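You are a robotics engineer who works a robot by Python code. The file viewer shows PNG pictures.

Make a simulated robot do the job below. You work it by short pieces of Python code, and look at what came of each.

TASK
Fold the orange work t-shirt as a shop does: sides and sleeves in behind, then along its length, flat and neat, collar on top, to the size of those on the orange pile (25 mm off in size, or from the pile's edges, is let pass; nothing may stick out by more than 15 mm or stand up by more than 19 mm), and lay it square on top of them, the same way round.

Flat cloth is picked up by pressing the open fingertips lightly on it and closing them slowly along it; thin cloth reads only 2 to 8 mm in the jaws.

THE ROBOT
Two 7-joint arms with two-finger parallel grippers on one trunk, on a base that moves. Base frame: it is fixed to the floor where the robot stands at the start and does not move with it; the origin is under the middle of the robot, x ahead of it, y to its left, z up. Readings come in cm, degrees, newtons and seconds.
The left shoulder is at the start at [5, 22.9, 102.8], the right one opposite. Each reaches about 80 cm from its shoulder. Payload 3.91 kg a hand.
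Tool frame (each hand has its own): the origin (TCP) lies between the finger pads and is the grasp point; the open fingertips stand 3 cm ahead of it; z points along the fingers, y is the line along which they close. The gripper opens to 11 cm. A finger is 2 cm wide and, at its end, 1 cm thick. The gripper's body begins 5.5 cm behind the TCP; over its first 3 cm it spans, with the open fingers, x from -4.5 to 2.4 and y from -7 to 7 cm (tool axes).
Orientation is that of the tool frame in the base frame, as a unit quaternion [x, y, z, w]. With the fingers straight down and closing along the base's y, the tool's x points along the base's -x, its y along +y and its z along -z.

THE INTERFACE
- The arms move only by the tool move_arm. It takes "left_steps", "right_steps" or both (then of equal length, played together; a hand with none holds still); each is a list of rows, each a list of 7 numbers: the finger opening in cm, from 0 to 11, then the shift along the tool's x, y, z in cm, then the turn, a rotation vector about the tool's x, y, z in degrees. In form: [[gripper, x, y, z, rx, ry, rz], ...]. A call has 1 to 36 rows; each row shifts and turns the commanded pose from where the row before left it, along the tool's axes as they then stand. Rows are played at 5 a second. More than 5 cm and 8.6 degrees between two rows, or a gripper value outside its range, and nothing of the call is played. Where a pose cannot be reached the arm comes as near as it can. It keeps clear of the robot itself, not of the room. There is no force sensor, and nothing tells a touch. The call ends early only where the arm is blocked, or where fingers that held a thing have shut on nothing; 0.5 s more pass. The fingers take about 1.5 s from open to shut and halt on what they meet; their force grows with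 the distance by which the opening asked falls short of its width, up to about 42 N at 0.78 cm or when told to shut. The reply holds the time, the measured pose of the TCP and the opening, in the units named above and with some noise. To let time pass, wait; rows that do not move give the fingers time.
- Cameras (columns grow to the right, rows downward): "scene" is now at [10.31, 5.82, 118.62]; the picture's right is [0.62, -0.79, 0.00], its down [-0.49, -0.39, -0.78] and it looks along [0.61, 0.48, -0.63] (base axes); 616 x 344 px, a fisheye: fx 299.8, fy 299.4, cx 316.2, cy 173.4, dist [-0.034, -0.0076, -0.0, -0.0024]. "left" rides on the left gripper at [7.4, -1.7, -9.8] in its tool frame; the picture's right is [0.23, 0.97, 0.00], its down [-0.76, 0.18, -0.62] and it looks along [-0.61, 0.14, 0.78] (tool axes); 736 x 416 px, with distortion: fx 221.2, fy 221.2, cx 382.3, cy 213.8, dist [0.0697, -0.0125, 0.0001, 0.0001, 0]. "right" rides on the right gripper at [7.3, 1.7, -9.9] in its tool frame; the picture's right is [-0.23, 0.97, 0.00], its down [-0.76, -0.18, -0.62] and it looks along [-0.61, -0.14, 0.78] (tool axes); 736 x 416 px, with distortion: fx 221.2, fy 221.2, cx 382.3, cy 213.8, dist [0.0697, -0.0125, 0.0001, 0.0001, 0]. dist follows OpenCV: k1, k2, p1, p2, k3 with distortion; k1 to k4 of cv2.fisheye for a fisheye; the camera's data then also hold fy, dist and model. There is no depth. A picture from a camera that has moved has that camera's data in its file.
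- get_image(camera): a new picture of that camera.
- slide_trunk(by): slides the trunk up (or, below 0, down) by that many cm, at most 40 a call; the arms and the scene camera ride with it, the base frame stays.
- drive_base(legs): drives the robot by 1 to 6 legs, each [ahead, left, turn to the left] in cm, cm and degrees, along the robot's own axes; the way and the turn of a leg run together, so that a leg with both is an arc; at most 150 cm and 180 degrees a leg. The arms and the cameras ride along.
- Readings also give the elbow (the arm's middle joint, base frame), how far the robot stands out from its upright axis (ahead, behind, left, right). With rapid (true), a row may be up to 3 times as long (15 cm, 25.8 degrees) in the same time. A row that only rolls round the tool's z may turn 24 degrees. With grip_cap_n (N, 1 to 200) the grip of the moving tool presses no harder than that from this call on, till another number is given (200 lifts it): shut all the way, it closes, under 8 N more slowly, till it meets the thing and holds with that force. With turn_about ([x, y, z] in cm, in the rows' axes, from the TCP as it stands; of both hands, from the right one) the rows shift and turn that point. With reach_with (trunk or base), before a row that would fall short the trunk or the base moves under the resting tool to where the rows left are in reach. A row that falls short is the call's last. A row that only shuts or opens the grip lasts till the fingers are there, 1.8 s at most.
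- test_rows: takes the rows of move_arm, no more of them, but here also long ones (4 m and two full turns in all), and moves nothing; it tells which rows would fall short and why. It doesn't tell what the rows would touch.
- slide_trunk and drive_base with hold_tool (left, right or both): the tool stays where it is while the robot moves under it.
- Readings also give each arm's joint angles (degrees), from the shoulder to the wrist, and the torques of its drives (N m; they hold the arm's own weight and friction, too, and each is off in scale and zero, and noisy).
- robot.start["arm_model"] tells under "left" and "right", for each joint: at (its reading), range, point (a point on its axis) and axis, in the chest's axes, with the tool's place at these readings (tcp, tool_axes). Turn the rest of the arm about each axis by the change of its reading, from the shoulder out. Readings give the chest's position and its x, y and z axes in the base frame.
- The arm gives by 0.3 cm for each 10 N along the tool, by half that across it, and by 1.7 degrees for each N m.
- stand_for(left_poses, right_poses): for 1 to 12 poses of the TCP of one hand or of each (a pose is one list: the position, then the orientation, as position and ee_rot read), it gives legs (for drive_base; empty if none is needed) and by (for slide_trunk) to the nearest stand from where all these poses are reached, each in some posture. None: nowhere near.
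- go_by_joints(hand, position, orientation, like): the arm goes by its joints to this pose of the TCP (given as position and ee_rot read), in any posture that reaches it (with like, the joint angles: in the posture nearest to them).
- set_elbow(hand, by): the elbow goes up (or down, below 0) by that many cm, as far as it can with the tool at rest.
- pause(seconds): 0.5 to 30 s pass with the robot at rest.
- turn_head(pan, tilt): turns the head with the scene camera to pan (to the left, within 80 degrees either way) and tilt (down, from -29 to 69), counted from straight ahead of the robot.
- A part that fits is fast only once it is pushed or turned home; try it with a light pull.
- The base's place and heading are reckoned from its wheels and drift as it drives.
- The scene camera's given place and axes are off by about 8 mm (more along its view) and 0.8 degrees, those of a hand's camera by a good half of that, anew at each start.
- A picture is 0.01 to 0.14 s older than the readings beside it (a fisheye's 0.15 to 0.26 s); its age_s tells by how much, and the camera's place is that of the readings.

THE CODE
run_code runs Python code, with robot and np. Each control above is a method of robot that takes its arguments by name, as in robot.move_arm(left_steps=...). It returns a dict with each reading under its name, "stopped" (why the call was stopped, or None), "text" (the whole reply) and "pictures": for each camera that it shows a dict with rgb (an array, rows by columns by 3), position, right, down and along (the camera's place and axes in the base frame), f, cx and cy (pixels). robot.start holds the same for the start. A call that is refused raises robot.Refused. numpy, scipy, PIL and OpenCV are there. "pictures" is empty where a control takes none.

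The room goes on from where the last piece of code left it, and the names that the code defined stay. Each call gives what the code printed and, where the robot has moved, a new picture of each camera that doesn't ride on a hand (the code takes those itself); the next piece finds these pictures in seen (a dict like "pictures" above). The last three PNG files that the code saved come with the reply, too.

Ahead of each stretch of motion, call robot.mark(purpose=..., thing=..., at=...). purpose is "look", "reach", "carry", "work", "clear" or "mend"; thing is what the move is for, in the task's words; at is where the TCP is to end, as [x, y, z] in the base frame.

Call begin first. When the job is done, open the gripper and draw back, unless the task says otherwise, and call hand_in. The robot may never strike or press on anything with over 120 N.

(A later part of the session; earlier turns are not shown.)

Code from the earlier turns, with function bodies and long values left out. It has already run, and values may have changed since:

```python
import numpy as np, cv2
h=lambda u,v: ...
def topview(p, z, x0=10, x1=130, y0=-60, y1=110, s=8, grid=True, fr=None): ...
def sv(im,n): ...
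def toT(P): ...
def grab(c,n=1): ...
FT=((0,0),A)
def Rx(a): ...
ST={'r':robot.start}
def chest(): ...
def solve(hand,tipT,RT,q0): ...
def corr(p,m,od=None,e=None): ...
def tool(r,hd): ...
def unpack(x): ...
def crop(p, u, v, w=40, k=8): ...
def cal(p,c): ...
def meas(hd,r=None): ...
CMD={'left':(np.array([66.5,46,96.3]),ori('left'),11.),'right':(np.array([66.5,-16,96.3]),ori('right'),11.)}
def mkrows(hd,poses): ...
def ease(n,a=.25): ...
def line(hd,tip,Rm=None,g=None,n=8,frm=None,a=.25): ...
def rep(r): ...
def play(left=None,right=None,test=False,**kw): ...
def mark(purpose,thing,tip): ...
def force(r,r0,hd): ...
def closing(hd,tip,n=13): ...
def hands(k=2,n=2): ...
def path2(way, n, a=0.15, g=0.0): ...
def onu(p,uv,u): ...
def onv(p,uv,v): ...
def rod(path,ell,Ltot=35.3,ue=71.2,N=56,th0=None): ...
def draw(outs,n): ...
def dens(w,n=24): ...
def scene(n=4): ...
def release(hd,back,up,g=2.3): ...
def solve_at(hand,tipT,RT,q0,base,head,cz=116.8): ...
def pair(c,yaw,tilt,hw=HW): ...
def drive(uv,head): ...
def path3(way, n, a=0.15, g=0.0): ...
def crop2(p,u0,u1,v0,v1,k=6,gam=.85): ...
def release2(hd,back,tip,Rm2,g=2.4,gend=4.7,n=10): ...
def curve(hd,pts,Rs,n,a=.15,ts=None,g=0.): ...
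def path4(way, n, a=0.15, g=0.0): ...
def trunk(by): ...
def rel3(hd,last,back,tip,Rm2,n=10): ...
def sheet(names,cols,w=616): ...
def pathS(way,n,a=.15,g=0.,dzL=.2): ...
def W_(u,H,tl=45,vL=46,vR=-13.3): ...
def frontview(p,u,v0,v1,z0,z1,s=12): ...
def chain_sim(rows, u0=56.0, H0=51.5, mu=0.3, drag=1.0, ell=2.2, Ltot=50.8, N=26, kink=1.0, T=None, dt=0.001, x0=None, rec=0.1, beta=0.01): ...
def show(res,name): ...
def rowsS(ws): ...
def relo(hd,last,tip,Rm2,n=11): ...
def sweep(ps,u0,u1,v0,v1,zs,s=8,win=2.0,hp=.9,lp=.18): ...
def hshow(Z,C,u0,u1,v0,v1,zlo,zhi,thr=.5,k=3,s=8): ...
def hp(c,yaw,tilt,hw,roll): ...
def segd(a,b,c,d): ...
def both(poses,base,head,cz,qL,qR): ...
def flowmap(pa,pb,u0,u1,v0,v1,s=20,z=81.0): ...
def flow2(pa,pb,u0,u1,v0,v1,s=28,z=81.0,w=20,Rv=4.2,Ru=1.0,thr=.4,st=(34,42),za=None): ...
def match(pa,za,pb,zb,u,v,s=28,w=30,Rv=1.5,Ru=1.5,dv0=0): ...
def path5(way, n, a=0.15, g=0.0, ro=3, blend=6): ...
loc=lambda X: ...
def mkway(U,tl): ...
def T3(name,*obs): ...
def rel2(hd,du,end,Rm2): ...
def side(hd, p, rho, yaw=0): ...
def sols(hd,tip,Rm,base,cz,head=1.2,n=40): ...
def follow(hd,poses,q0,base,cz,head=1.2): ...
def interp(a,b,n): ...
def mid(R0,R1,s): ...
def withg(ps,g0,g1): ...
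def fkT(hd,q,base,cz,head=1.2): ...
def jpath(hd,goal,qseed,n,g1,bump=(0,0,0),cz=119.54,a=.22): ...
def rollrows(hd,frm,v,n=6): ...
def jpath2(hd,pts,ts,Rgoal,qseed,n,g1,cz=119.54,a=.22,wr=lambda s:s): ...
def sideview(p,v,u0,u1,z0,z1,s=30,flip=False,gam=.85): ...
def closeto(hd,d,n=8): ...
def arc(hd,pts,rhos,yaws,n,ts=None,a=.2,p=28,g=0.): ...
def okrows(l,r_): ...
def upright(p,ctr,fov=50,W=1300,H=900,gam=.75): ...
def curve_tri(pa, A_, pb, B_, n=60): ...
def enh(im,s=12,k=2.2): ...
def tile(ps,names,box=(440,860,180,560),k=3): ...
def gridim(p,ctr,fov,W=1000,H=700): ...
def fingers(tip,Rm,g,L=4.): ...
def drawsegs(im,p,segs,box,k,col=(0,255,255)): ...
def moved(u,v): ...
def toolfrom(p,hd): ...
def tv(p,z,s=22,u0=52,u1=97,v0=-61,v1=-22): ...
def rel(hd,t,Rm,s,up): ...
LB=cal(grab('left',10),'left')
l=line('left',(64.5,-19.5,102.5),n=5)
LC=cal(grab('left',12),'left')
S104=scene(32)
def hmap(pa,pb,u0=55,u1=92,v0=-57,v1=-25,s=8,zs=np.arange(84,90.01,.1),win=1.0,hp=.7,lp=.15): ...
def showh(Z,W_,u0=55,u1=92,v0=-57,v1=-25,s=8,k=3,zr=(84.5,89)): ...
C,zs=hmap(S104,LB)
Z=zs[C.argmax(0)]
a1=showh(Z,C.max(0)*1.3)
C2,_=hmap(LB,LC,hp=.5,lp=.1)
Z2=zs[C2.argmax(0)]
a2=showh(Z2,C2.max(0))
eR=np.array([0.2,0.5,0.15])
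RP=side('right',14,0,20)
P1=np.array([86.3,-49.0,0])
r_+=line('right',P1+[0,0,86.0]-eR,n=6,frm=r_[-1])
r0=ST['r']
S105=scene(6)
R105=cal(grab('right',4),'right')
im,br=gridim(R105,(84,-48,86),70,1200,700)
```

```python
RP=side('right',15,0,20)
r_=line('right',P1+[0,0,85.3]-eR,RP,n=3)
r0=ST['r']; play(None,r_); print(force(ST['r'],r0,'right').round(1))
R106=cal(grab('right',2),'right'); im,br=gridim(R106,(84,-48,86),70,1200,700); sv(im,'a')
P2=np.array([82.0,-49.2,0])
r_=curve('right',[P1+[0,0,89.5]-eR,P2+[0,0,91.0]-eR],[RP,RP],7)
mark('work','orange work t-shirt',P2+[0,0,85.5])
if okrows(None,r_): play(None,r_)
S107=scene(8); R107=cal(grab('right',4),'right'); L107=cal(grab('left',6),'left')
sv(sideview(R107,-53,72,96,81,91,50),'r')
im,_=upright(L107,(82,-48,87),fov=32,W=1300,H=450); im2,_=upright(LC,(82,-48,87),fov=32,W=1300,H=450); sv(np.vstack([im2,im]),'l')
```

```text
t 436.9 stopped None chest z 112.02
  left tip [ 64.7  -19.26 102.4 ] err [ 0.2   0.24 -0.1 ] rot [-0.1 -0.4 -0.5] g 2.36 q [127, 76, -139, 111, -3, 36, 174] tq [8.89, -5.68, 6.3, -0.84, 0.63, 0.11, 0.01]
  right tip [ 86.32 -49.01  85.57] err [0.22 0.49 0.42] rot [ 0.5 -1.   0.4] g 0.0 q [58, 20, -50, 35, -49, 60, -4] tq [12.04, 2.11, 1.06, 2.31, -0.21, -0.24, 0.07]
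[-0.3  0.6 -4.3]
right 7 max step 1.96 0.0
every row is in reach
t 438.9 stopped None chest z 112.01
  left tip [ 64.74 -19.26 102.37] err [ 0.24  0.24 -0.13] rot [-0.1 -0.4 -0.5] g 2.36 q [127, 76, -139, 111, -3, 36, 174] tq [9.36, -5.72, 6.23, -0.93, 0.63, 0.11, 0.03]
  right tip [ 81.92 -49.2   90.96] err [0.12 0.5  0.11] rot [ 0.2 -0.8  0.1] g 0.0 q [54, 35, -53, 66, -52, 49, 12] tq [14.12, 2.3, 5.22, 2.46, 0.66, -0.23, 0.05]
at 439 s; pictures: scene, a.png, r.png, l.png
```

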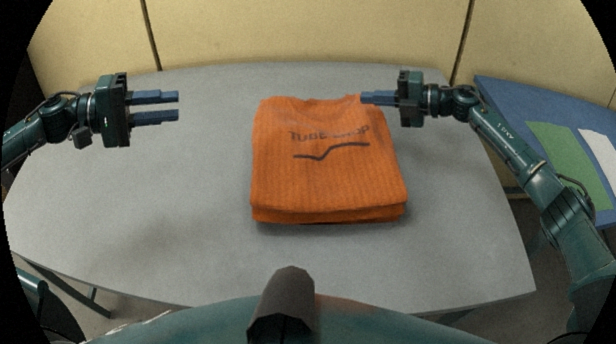

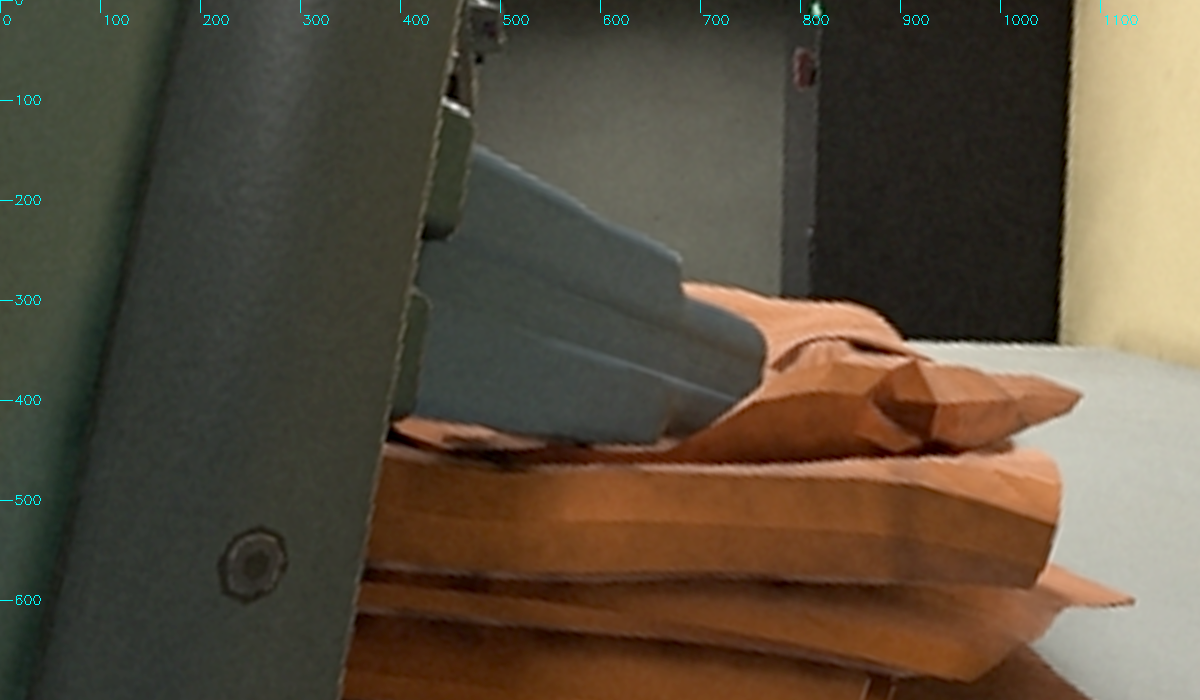

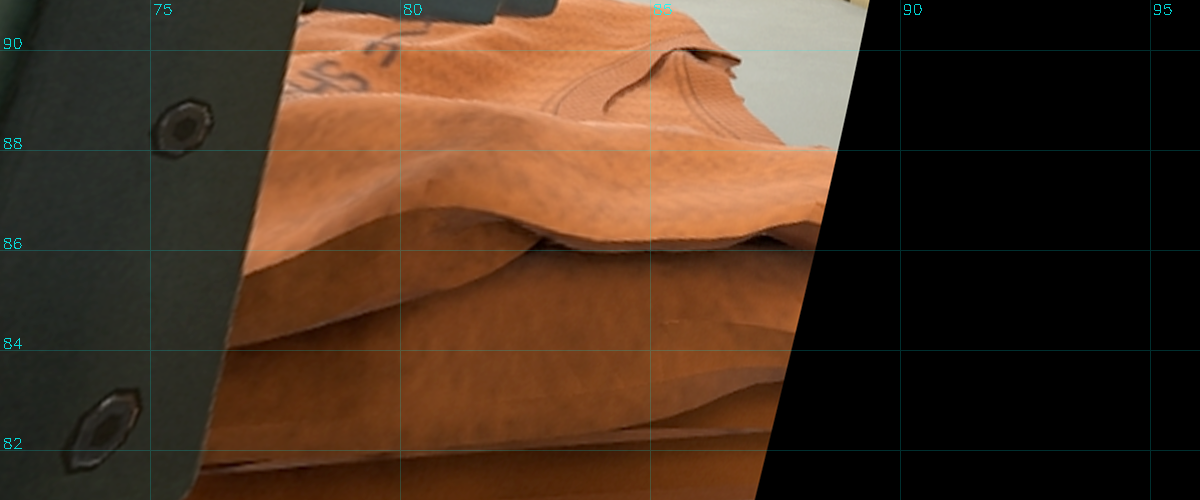

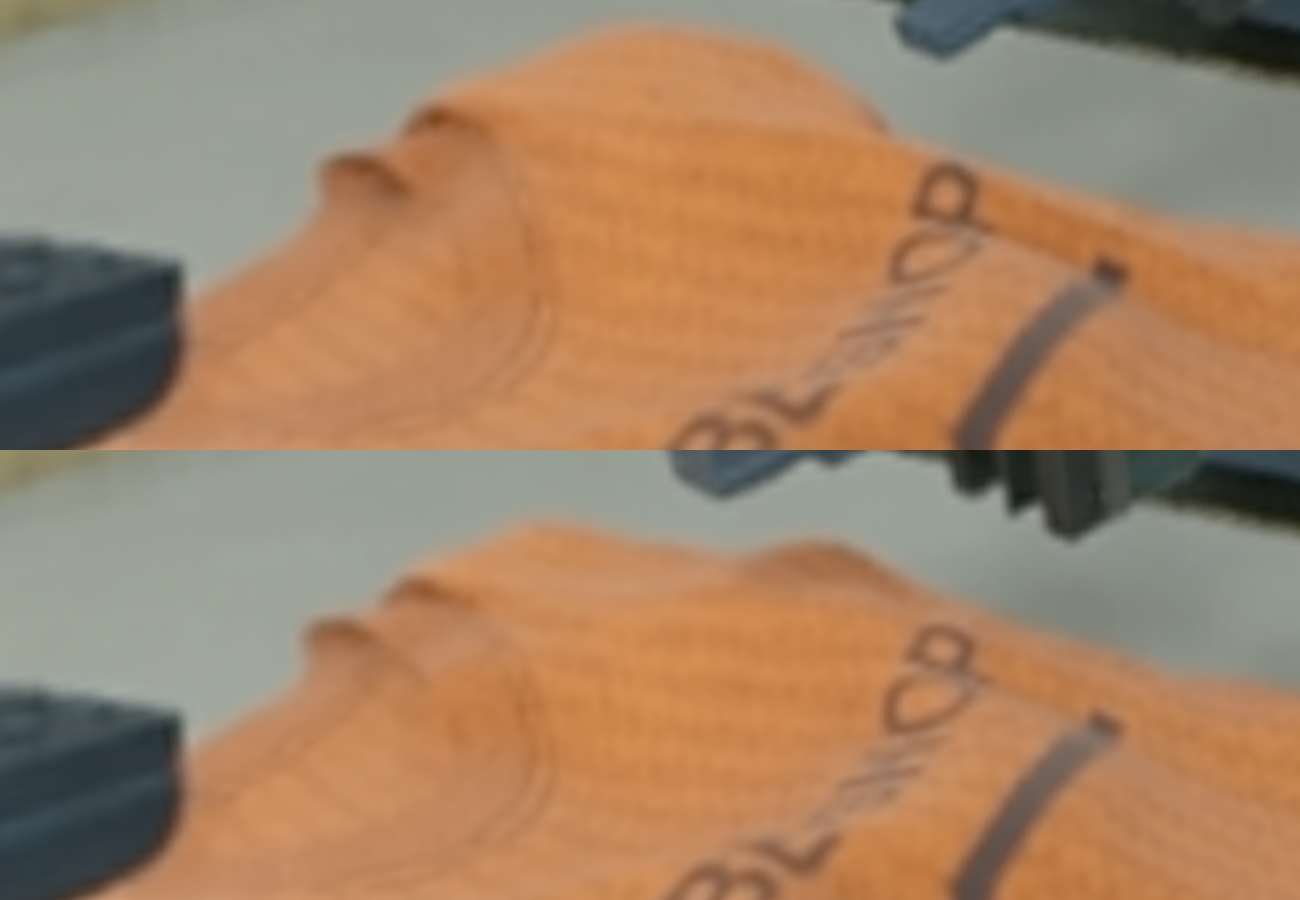

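```python
def pats(hd,spots,err,zt=89.9,p=15,rho=0,nd=4,nu=5):
    ps=[]; save=CMD[hd]
    for i,(u,v,z,y) in enumerate(spots):
        Rm=side(hd,p,rho,y); cur=CMD[hd]
        if np.hypot(cur[0][0]+err[0]-u,cur[0][1]+err[1]-v)>.5:
            if cur[0][2]<zt-1.5:
                a=curve(hd,[np.array([cur[0][0],cur[0][1],zt-.9]),np.array([u,v,zt])-err],[cur[1],Rm],nu,ts=[0,.5,1])
            else: a=line(hd,np.array([u,v,zt])-err,Rm,0.,n=nu)
            ps+=a; CMD[hd]=a[-1]
        a=line(hd,np.array([u,v,z])-err,Rm,0.,n=nd); a+=[a[-1]]; ps+=a; CMD[hd]=a[-1]
    a=line(hd,CMD[hd][0]*[1,1,0]+[0,0,zt+.8-err[2]],n=4); ps+=a
    CMD[hd]=save; return ps
eR=np.array([0.2,0.5,0.15])
r_=pats('right',[(82.0,-49.2,85.4,20),(78.2,-48.8,85.5,14),(74.4,-48.8,85.5,10)],eR)
mark('work','orange work t-shirt',(74.4,-48.8,85.5))
if okrows(None,r_): play(None,r_)
S108=scene(12); R108=cal(grab('right',4),'right'); L108=cal(grab('left',8),'left')
sv(np.hstack([tv(S104,86.3,17),tv(S108,86.3,17)]),'a')
im,_=upright(L108,(78,-44,87),fov=46,W=1300,H=520); im2,_=upright(LC,(78,-44,87),fov=46,W=1300,H=520); sv(np.vstack([im2,im]),'l')
im,br=gridim(R108,(70,-48,86),90,1200,700); sv(im,'r')
```

```text
right 29 max step 1.87 2.77
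every row is in reach
t 445.2 stopped None chest z 112.01
  left tip [ 64.74 -19.27 102.38] err [ 0.24  0.23 -0.12] rot [-0.1 -0.4 -0.5] g 2.36 q [127, 76, -139, 111, -3, 36, 174] tq [9.17, -5.7, 6.6, -0.99, 0.62, 0.07, 0.03]
  right tip [ 74.31 -48.79  90.56] err [0.11 0.51 0.01] rot [ 0.1 -0.8  0. ] g 0.0 q [48, 42, -52, 79, -49, 54, 11] tq [12.35, 3.17, 5.44, 2.22, 0.62, -0.21, 0.07]
at 445 s; pictures: scene, a.png, l.png, r.png
```

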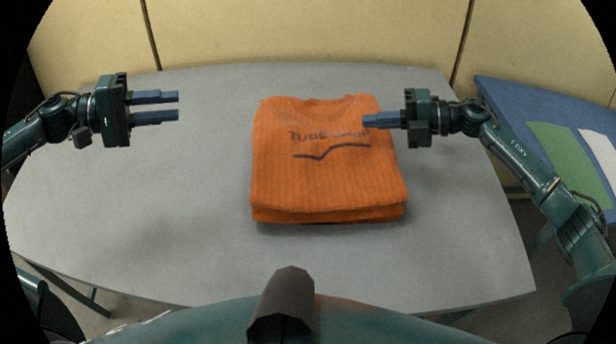

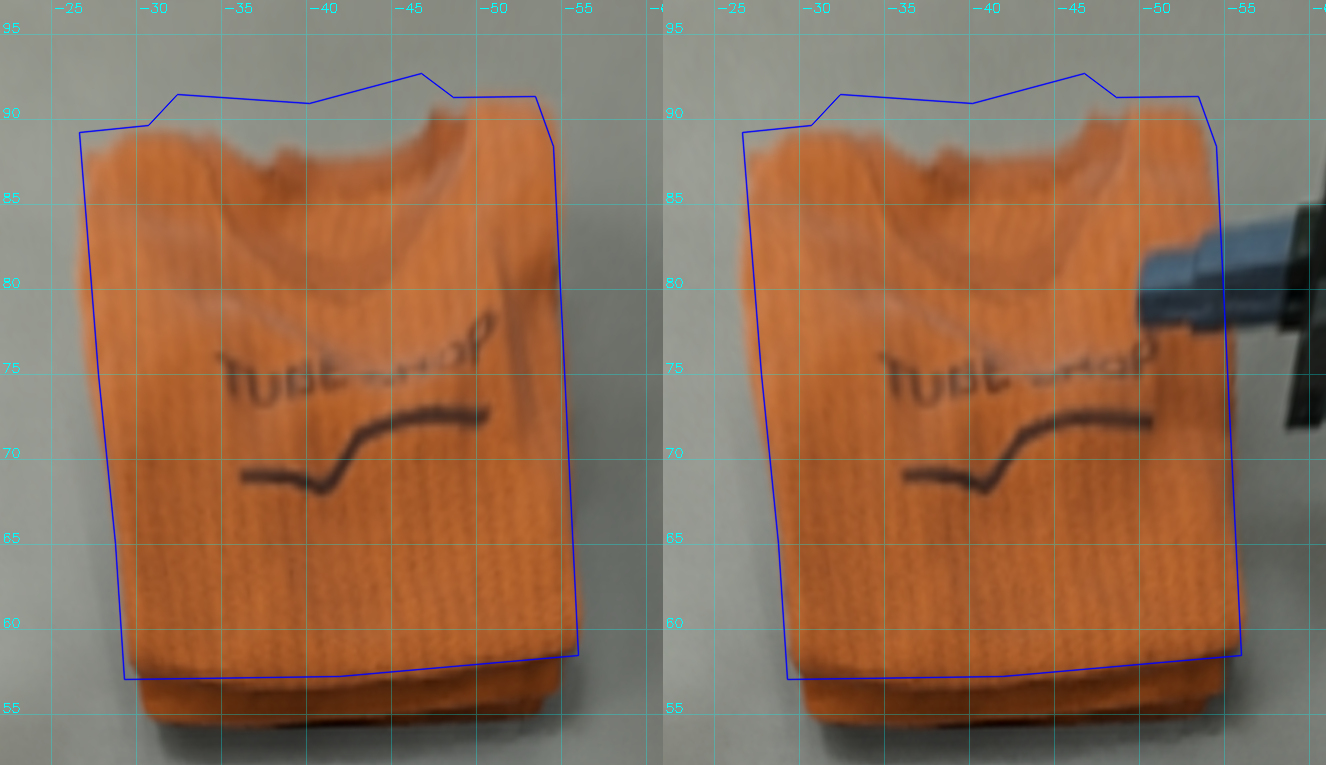

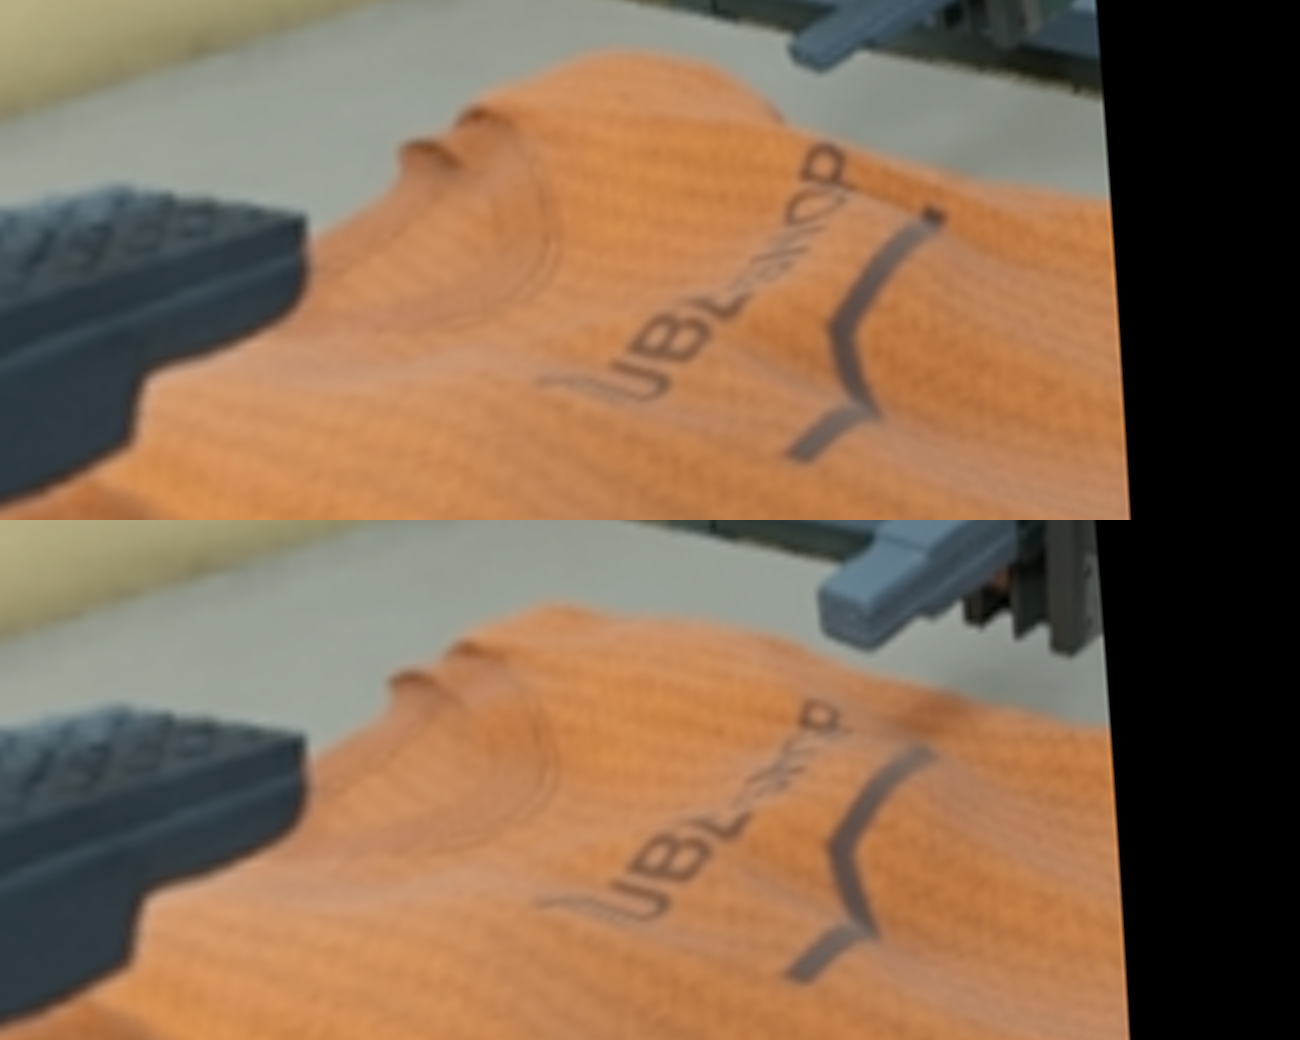

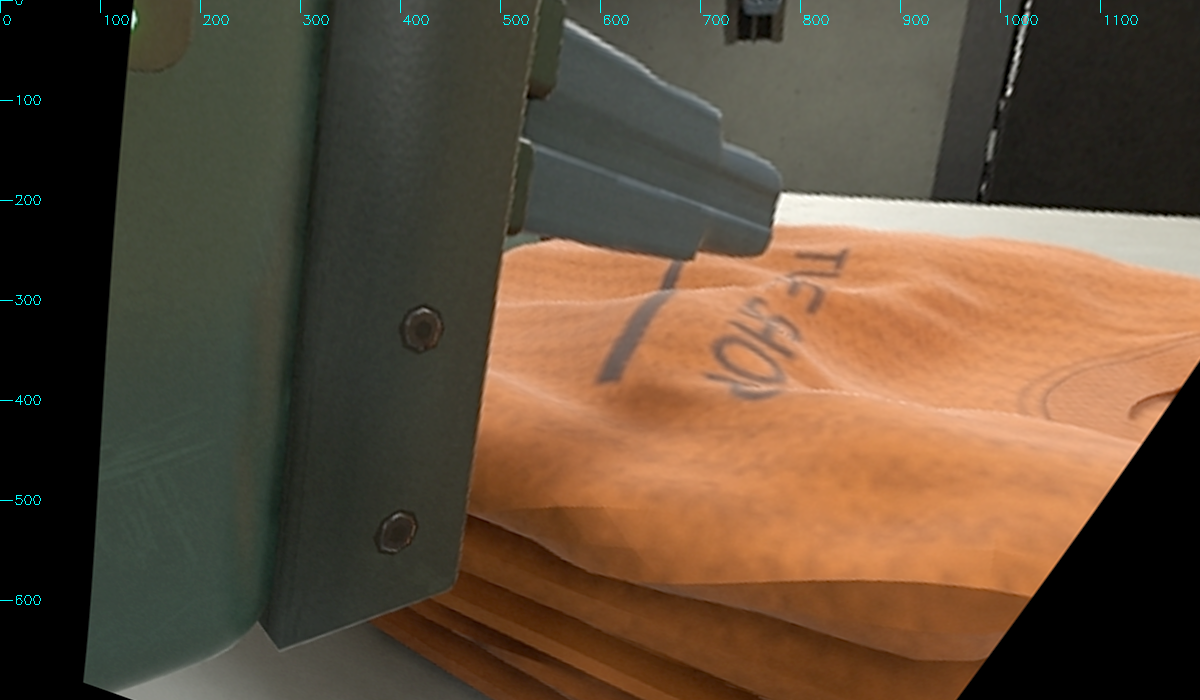

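```python
R108=cal(grab('right',8),'right')
im,bl=gridim(L108,(72,-43,87),32,1200,800); sv(im,'a')
im,br=gridim(R108,(73,-45,87),44,1200,700); sv(im,'b')
sv(crop2(S108,560,780,230,340,11,.9),'c')
```

```text
at 445 s; pictures: a.png, b.png, c.png
```

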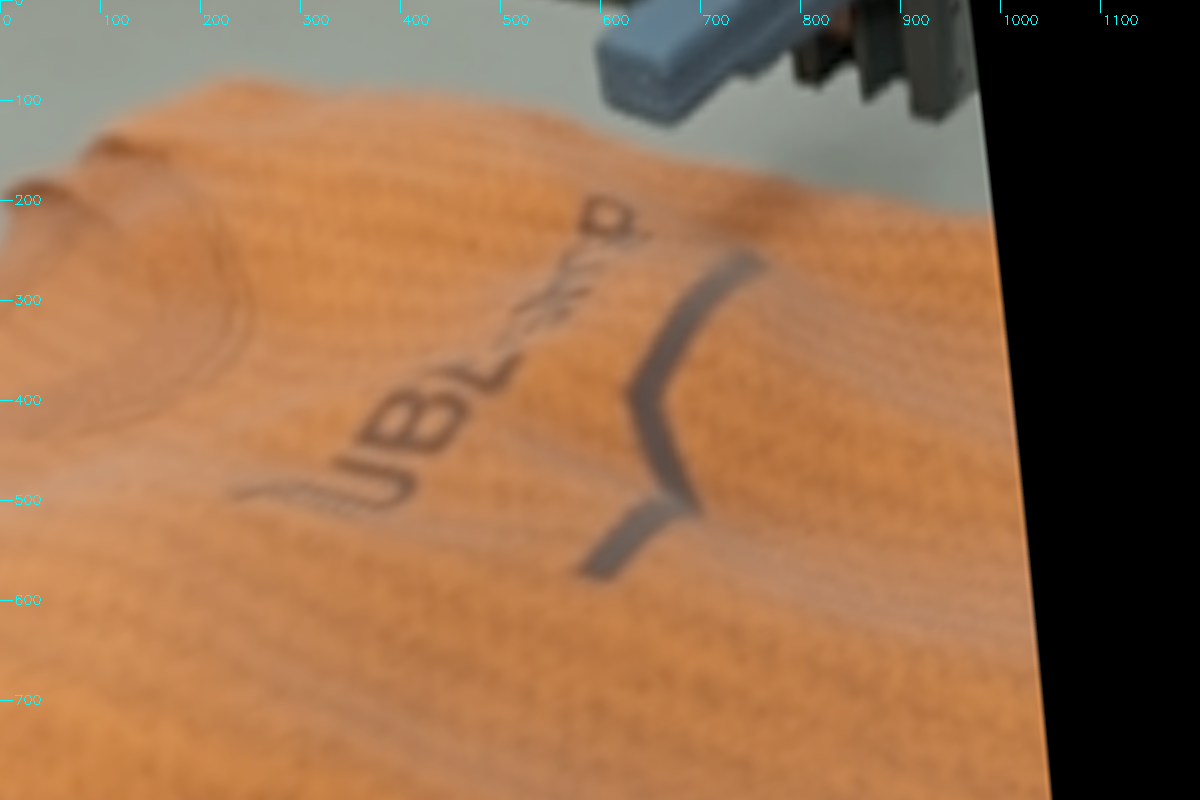

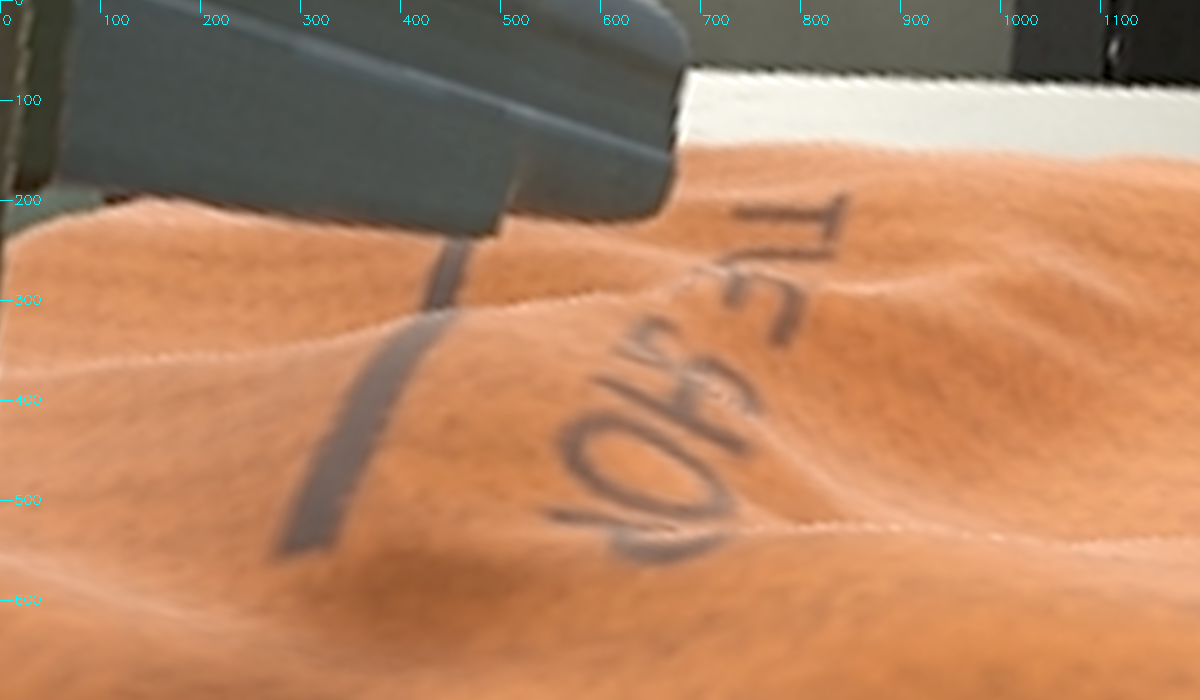

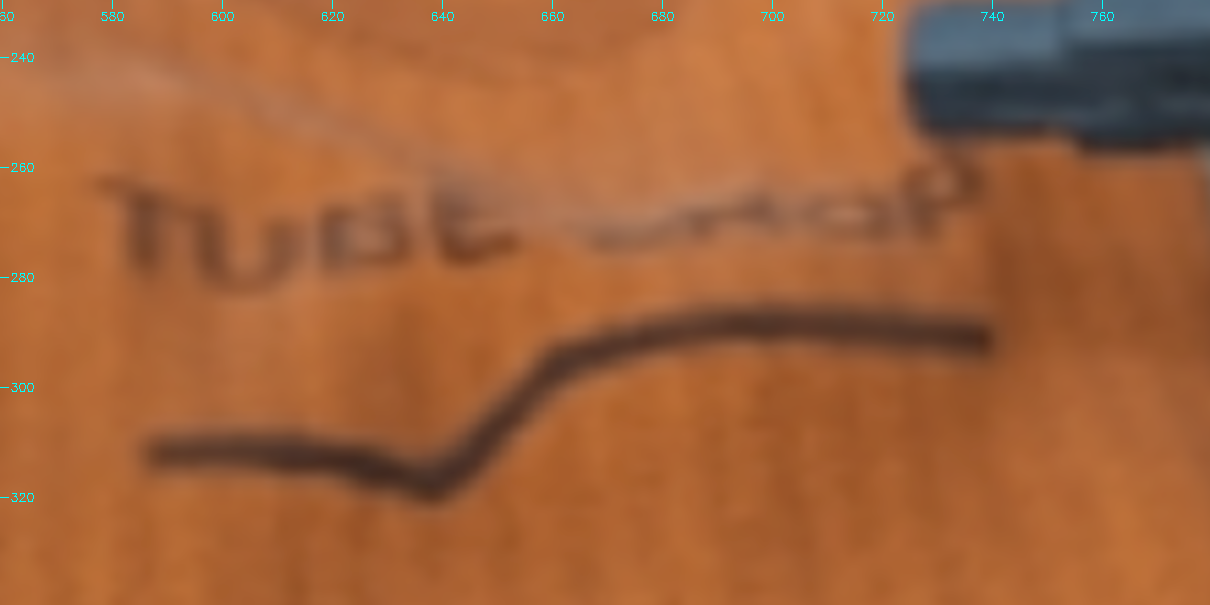

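```python
pts={'logo R end':((739.5,291),(752,257),(303,552)),'logo kink':((661,295),(643,397),None),'logo dip':((638,318),(690,508),None),'logo L end':((586,312),(598,573),None),
'T top L':((577,263),(232,494),(845,196)),'T foot':((586,279),(350,515),(735,210)),'P foot':((727,273),(650,235),(548,513)),'E foot R':((654,274),(520,358),None),'E top R':((650,263),None,(780,345))}
for n,(s_,l_,r2) in pts.items():
    if l_: T3(n+' S+L',(S108,s_),(L108,bl(*l_)))
    if r2: T3(n+' S+R',(S108,s_),(R108,br(*r2)))
    if l_ and r2: T3(n+' L+R',(L108,bl(*l_)),(R108,br(*r2)))
for a in [(420,322),(500,306),(600,296),(700,268),(1000,262),(800,528),(1100,545),(800,143),(1150,157),(0,372),(0,555)]:
    print(a,[onv(R108,h(*br(*a)),v)[0].round(1).tolist() for v in (-31,-36,-45,-50.5)])
```

```text
logo R end S+L [ 72.2 -50.7  86.8] [0.32, 0.32]
logo R end S+R [ 72.  -50.8  86.4] [0.02, 0.02]
logo R end L+R [ 72.5 -51.4  86.7] [0.14, 0.14]
logo kink S+L [ 70.9 -43.1  87.1] [0.24, 0.24]
logo dip S+L [ 68.7 -41.   86.2] [0.29, 0.29]
logo L end S+L [ 68.1 -36.3  87.7] [0.3, 0.3]
T top L S+L [ 74.5 -34.9  88. ] [0.31, 0.31]
T top L S+R [ 74.4 -34.9  87.5] [0.16, 0.16]
T top L L+R [ 74.7 -35.4  87.7] [0.42, 0.42]
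T foot S+L [ 72.8 -35.9  87.5] [0.35, 0.35]
T foot S+R [ 72.5 -35.9  87.2] [0.07, 0.07]
T foot L+R [ 72.9 -36.3  87.4] [0.38, 0.38]
P foot S+L [ 74.2 -49.6  87.3] [0.34, 0.34]
P foot S+R [ 74.2 -49.7  86.8] [0.06, 0.06]
P foot L+R [ 74.6 -50.5  87.1] [0.2, 0.2]
E foot R S+L [ 73.3 -42.4  87.6] [0.26, 0.26]
E top R S+R [ 75.  -42.2  86.8] [0.38, 0.38]
(420, 322) [[63.4, -31.0, 82.9], [65.9, -36.0, 84.4], [70.4, -45.0, 87.1], [73.2, -50.5, 88.8]]
(500, 306) [[65.5, -31.0, 83.5], [67.7, -36.0, 84.9], [71.6, -45.0, 87.5], [74.0, -50.5, 89.0]]
(600, 296) [[68.1, -31.0, 84.0], [69.8, -36.0, 85.3], [73.0, -45.0, 87.7], [74.9, -50.5, 89.2]]
(700, 268) [[70.4, -31.0, 84.8], [71.8, -36.0, 86.0], [74.3, -45.0, 88.2], [75.8, -50.5, 89.5]]
(1000, 262) [[76.9, -31.0, 85.5], [77.3, -36.0, 86.6], [77.9, -45.0, 88.5], [78.3, -50.5, 89.8]]
(800, 528) [[72.9, -31.0, 78.9], [73.9, -36.0, 81.0], [75.7, -45.0, 84.9], [76.8, -50.5, 87.3]]
(1100, 545) [[79.5, -31.0, 79.4], [79.4, -36.0, 81.5], [79.3, -45.0, 85.2], [79.3, -50.5, 87.5]]
(800, 143) [[72.6, -31.0, 87.7], [73.6, -36.0, 88.5], [75.5, -45.0, 89.8], [76.7, -50.5, 90.6]]
(1150, 157) [[79.7, -31.0, 87.8], [79.6, -36.0, 88.5], [79.4, -45.0, 89.8], [79.3, -50.5, 90.6]]
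(0, 372) [[50.5, -31.0, 80.3], [55.1, -36.0, 82.3], [63.3, -45.0, 85.7], [68.3, -50.5, 87.8]]
(0, 555) [[49.7, -31.0, 74.7], [54.4, -36.0, 77.6], [62.8, -45.0, 82.6], [68.0, -50.5, 85.7]]
at 445 s; pictures: none, as the robot has not moved
```

```python
sv(sideview(L108,-29.3,54,92,79,91,36,True),'a')
sv(np.vstack([frontview(S108,57.5,-60,-24,79,91,34),frontview(S108,59.5,-60,-24,79,91,34)]),'b')
sil=[(500,402),(501,370),(503,330),(504,290),(505,260),(507,238),(514,215),(521,201)]
sv(crop2(S108,470,560,180,460,8,.9),'c')
```

```text
at 445 s; pictures: a.png, b.png, c.png
```

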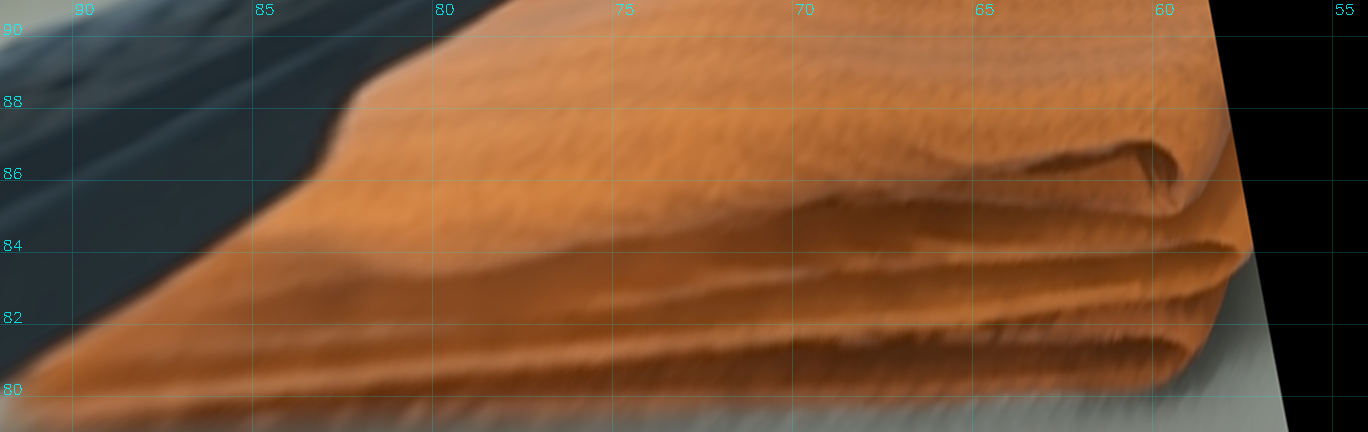

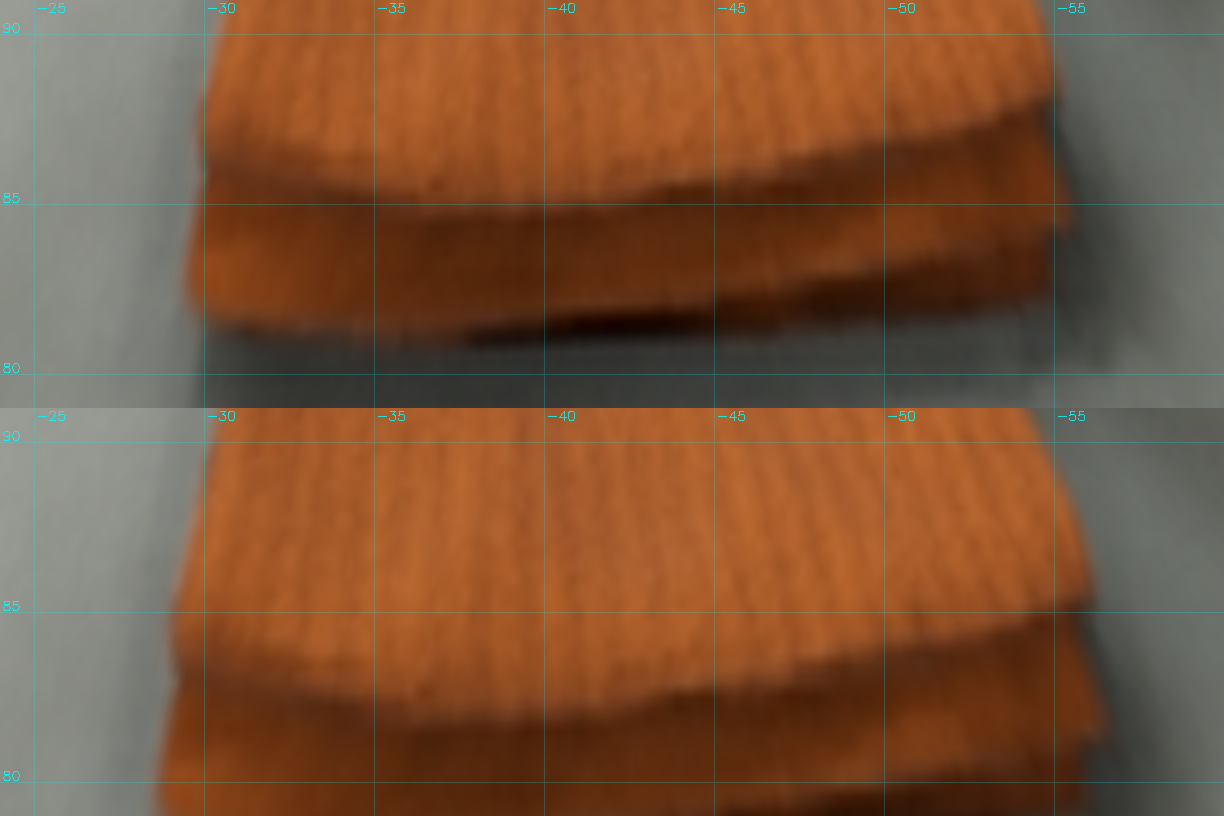

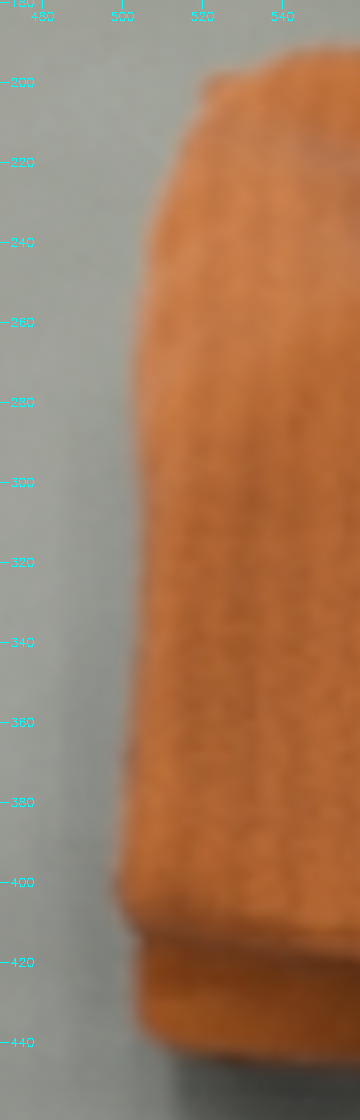

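```python
eL=np.array([0.25,0.12,0.03]); save=dict(CMD)
RL1=side('left',15,-171,20)
la=curve('left',[np.array([75,-27,95.5]),np.array([81.3,-33.8,90.3])-eL],[mid(CMD['left'][1],RL1,.6),RL1],9,g=2.4); la=withg(la,2.4,0.)
CMD['left']=la[-1]
lb=pats('left',[(81.3,-33.8,85.8,20),(77.5,-34.3,85.85,17),(73.7,-34.7,85.85,14)],eL,zt=90.2,rho=-171,nd=3,nu=4)
CMD.update(save)
L_=la+lb
RC=side('right',50,0,10)
ra=line('right',np.array([72.0,-43.6,90.5])-eR,RC,0.,n=7); rb=line('right',np.array([72.0,-43.6,85.2])-eR,RC,0.,n=4,frm=ra[-1]); rb+=[rb[-1]]*4
CMD['right']=rb[-1]; RV=side('right',14,0,8)
rc=curve('right',[np.array([72.0,-44.5,90.5]),np.array([70,-54,92.5]),np.array([67,-63,89.2])],[RC,mid(RC,RV,.55),RV],len(L_)-len(ra)-len(rb),ts=[0,.25,.62,1])
CMD.update(save); R_=ra+rb+rc
mark('work','orange work t-shirt',(73.7,-34.7,85.85))
ok=okrows(L_,R_)
```

```text
left 33 max step 4.16 1.64
right 33 max step 2.31 6.62
every row is in reach
at 445 s; pictures: scene
```

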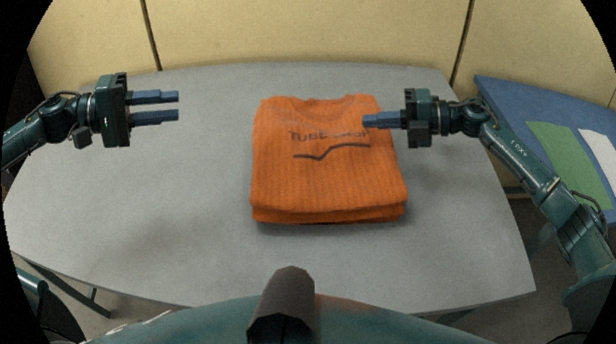

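```python
if ok: play(L_,R_)
S109=scene(12); R109=cal(grab('right',8),'right'); L109=cal(grab('left',6),'left')
sv(np.hstack([tv(S108,86.3,17),tv(S109,86.3,17)]),'a')
sv(np.vstack([sideview(R109,-54.5,52,92,81,91,34),sideview(R109,-31,52,92,81,91,34)]),'r')
im,bl=gridim(L109,(82,-36,86),80,1200,700); sv(im,'l')
print(toT(R109['position']),toT(L109['position']))
```

```text
t 452.1 stopped None chest z 112.04
  left tip [ 73.67 -34.7   90.99] err [0.22 0.12 0.02] rot [ 0.1 -0.5 -0.1] g 0.0 q [89, 40, -117, 83, 17, 35, 143] tq [15.09, -0.48, 6.23, -0.78, 0.57, 0.55, -0.01]
  right tip [ 67.16 -62.54  89.05] err [ 0.16  0.46 -0.15] rot [ 0.1 -0.9 -0.1] g 0.0 q [38, 62, -50, 82, -31, 65, -6] tq [9.65, 7.08, 5.62, 1.58, 0.68, -0.05, 0.12]
[ 72.44 -76.01  90.64] [ 64.33 -24.36  94.36]
at 452 s; pictures: scene, a.png, r.png, l.png
```

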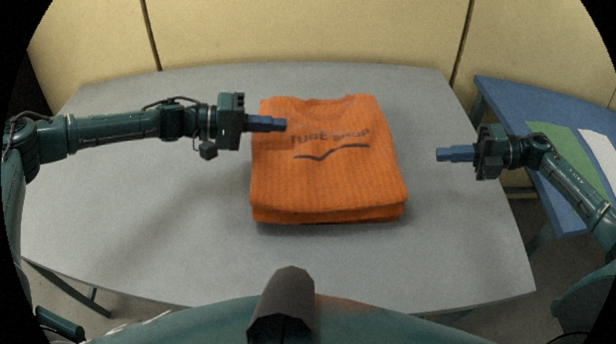

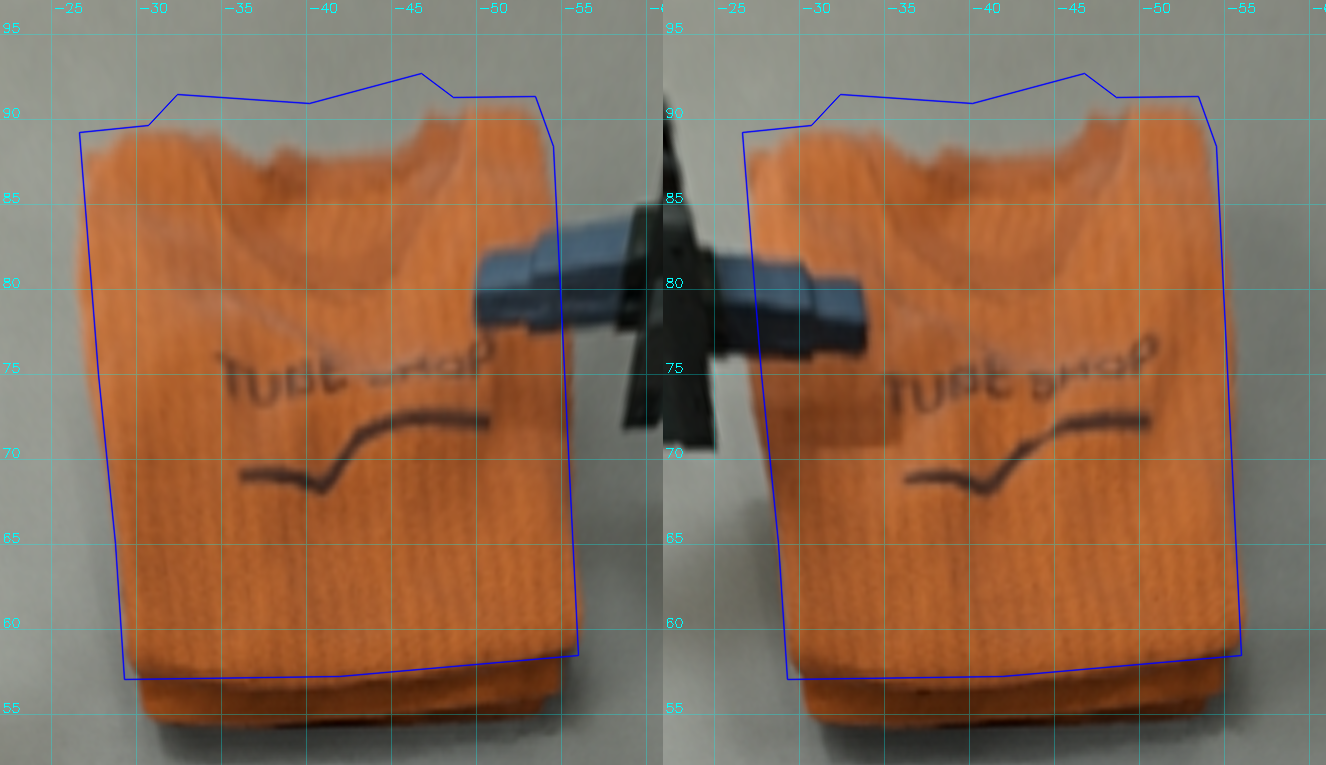

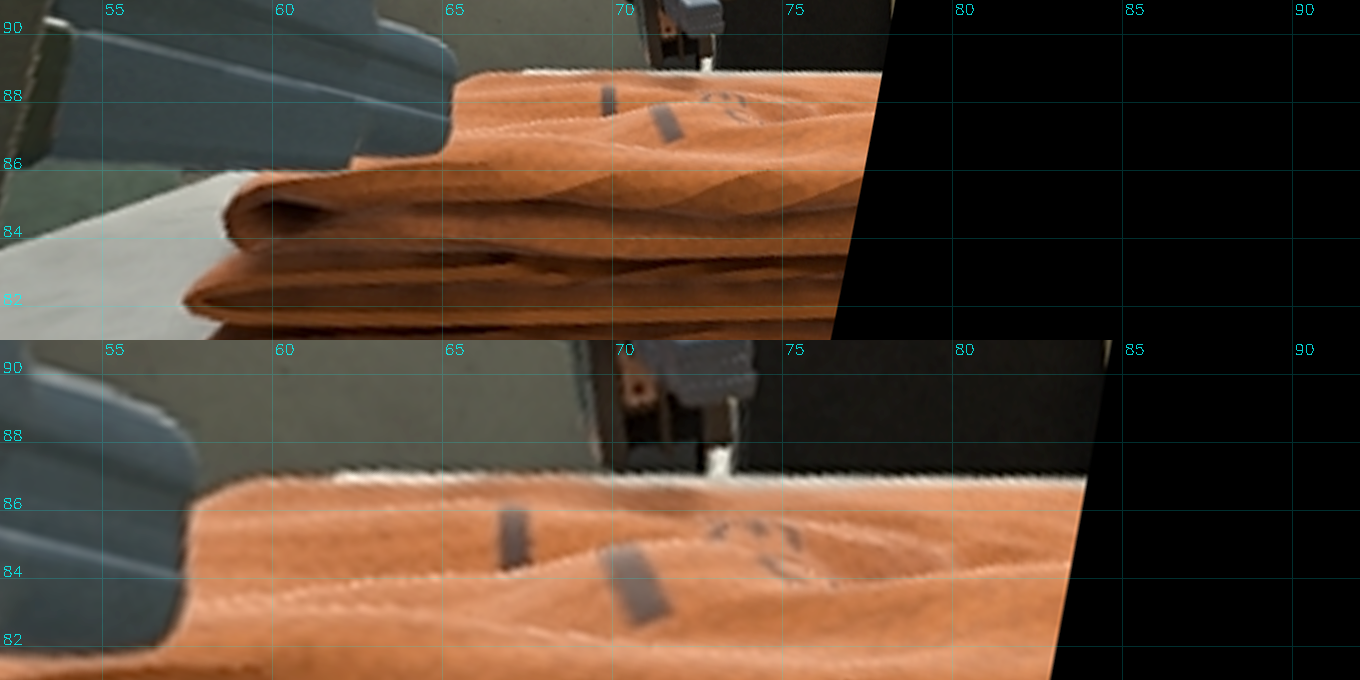

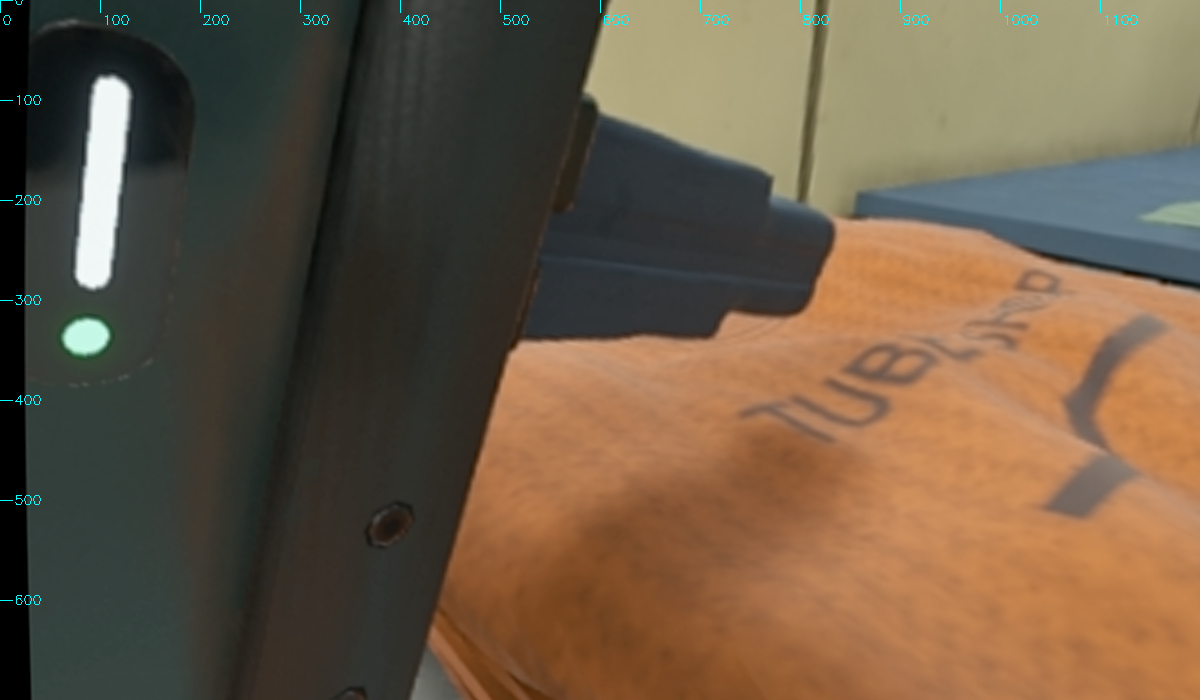

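```python
eL=np.array([0.22,0.2,-0.05]); save=dict(CMD)
la=pats('left',[(69.0,-35.3,85.8,12),(62.8,-35.4,85.7,10)],eL,zt=90.2,rho=-168,nd=3,nu=4)
CMD['left']=la[-1]; LV=side('left',14,-170,14)
lb=curve('left',[np.array([64,-27,92]),np.array([69,-17.5,89.0])],[mid(la[-1][1],LV,.5),LV],9,g=0.); lb=withg(lb,0.,4.)
CMD.update(save); L_=la+lb
mark('work','orange work t-shirt',(62.8,-35.4,85.7))
if okrows(la,None):
    play(la,None); mark('clear','orange work t-shirt',(69,-17.5,89.0))
    if okrows(lb,None): play(lb,None)
S110=scene(16); R110=cal(grab('right',8),'right'); L110=cal(grab('left',8),'left')
sv(np.hstack([crop2(S110,460,840,140,470,4.4)[:720],tv(S110,86.0,16)]),'a')
sv(np.vstack([sideview(R110,-54.5,52,92,81,91,34),sideview(R110,-31,52,92,81,91,34)]),'r')
sv(np.vstack([sideview(L110,-29,55,95,81,91,34,True),sideview(L110,-50.5,55,95,81,91,34,True)]),'l')
print(toT(R110['position']),toT(L110['position']))
```

```text
left 20 max step 3.9 1.34
every row is in reach
t 456.5 stopped None chest z 112.04
  left tip [ 62.75 -35.35  90.95] err [ 0.17  0.25 -0.1 ] rot [-0.1 -0.4 -0.3] g 0.0 q [88, 52, -117, 107, 14, 26, 135] tq [11.84, -0.25, 6.03, 0.33, 0.41, 0.63, -0.04]
  right tip [ 67.16 -62.51  89.05] err [ 0.16  0.49 -0.15] rot [ 0.1 -0.9  0.1] g 0.0 q [38, 62, -50, 82, -31, 65, -6] tq [9.45, 7.35, 5.46, 1.58, 0.75, -0.06, 0.05]
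left 9 max step 3.19 0.65
every row is in reach
t 458.8 stopped None chest z 112.22
  left tip [ 69.37 -17.37  88.89] err [ 0.37  0.13 -0.11] rot [-0.1 -0.4 -0.6] g 4.12 q [88, 58, -123, 78, 12, 58, 138] tq [13.32, 0.4, 5.58, -0.71, 0.65, 0.47, 0.05]
  right tip [ 67.17 -62.51  89.04] err [ 0.17  0.49 -0.16] rot [ 0.  -0.9 -0.1] g 0.0 q [38, 62, -50, 82, -31, 65, -6] tq [9.2, 7.22, 5.63, 1.41, 0.77, 0.0, 0.09]
[ 72.46 -75.99  90.65] [60.08 -6.89 91.91]
at 459 s; pictures: scene, a.png, r.png, l.png
```

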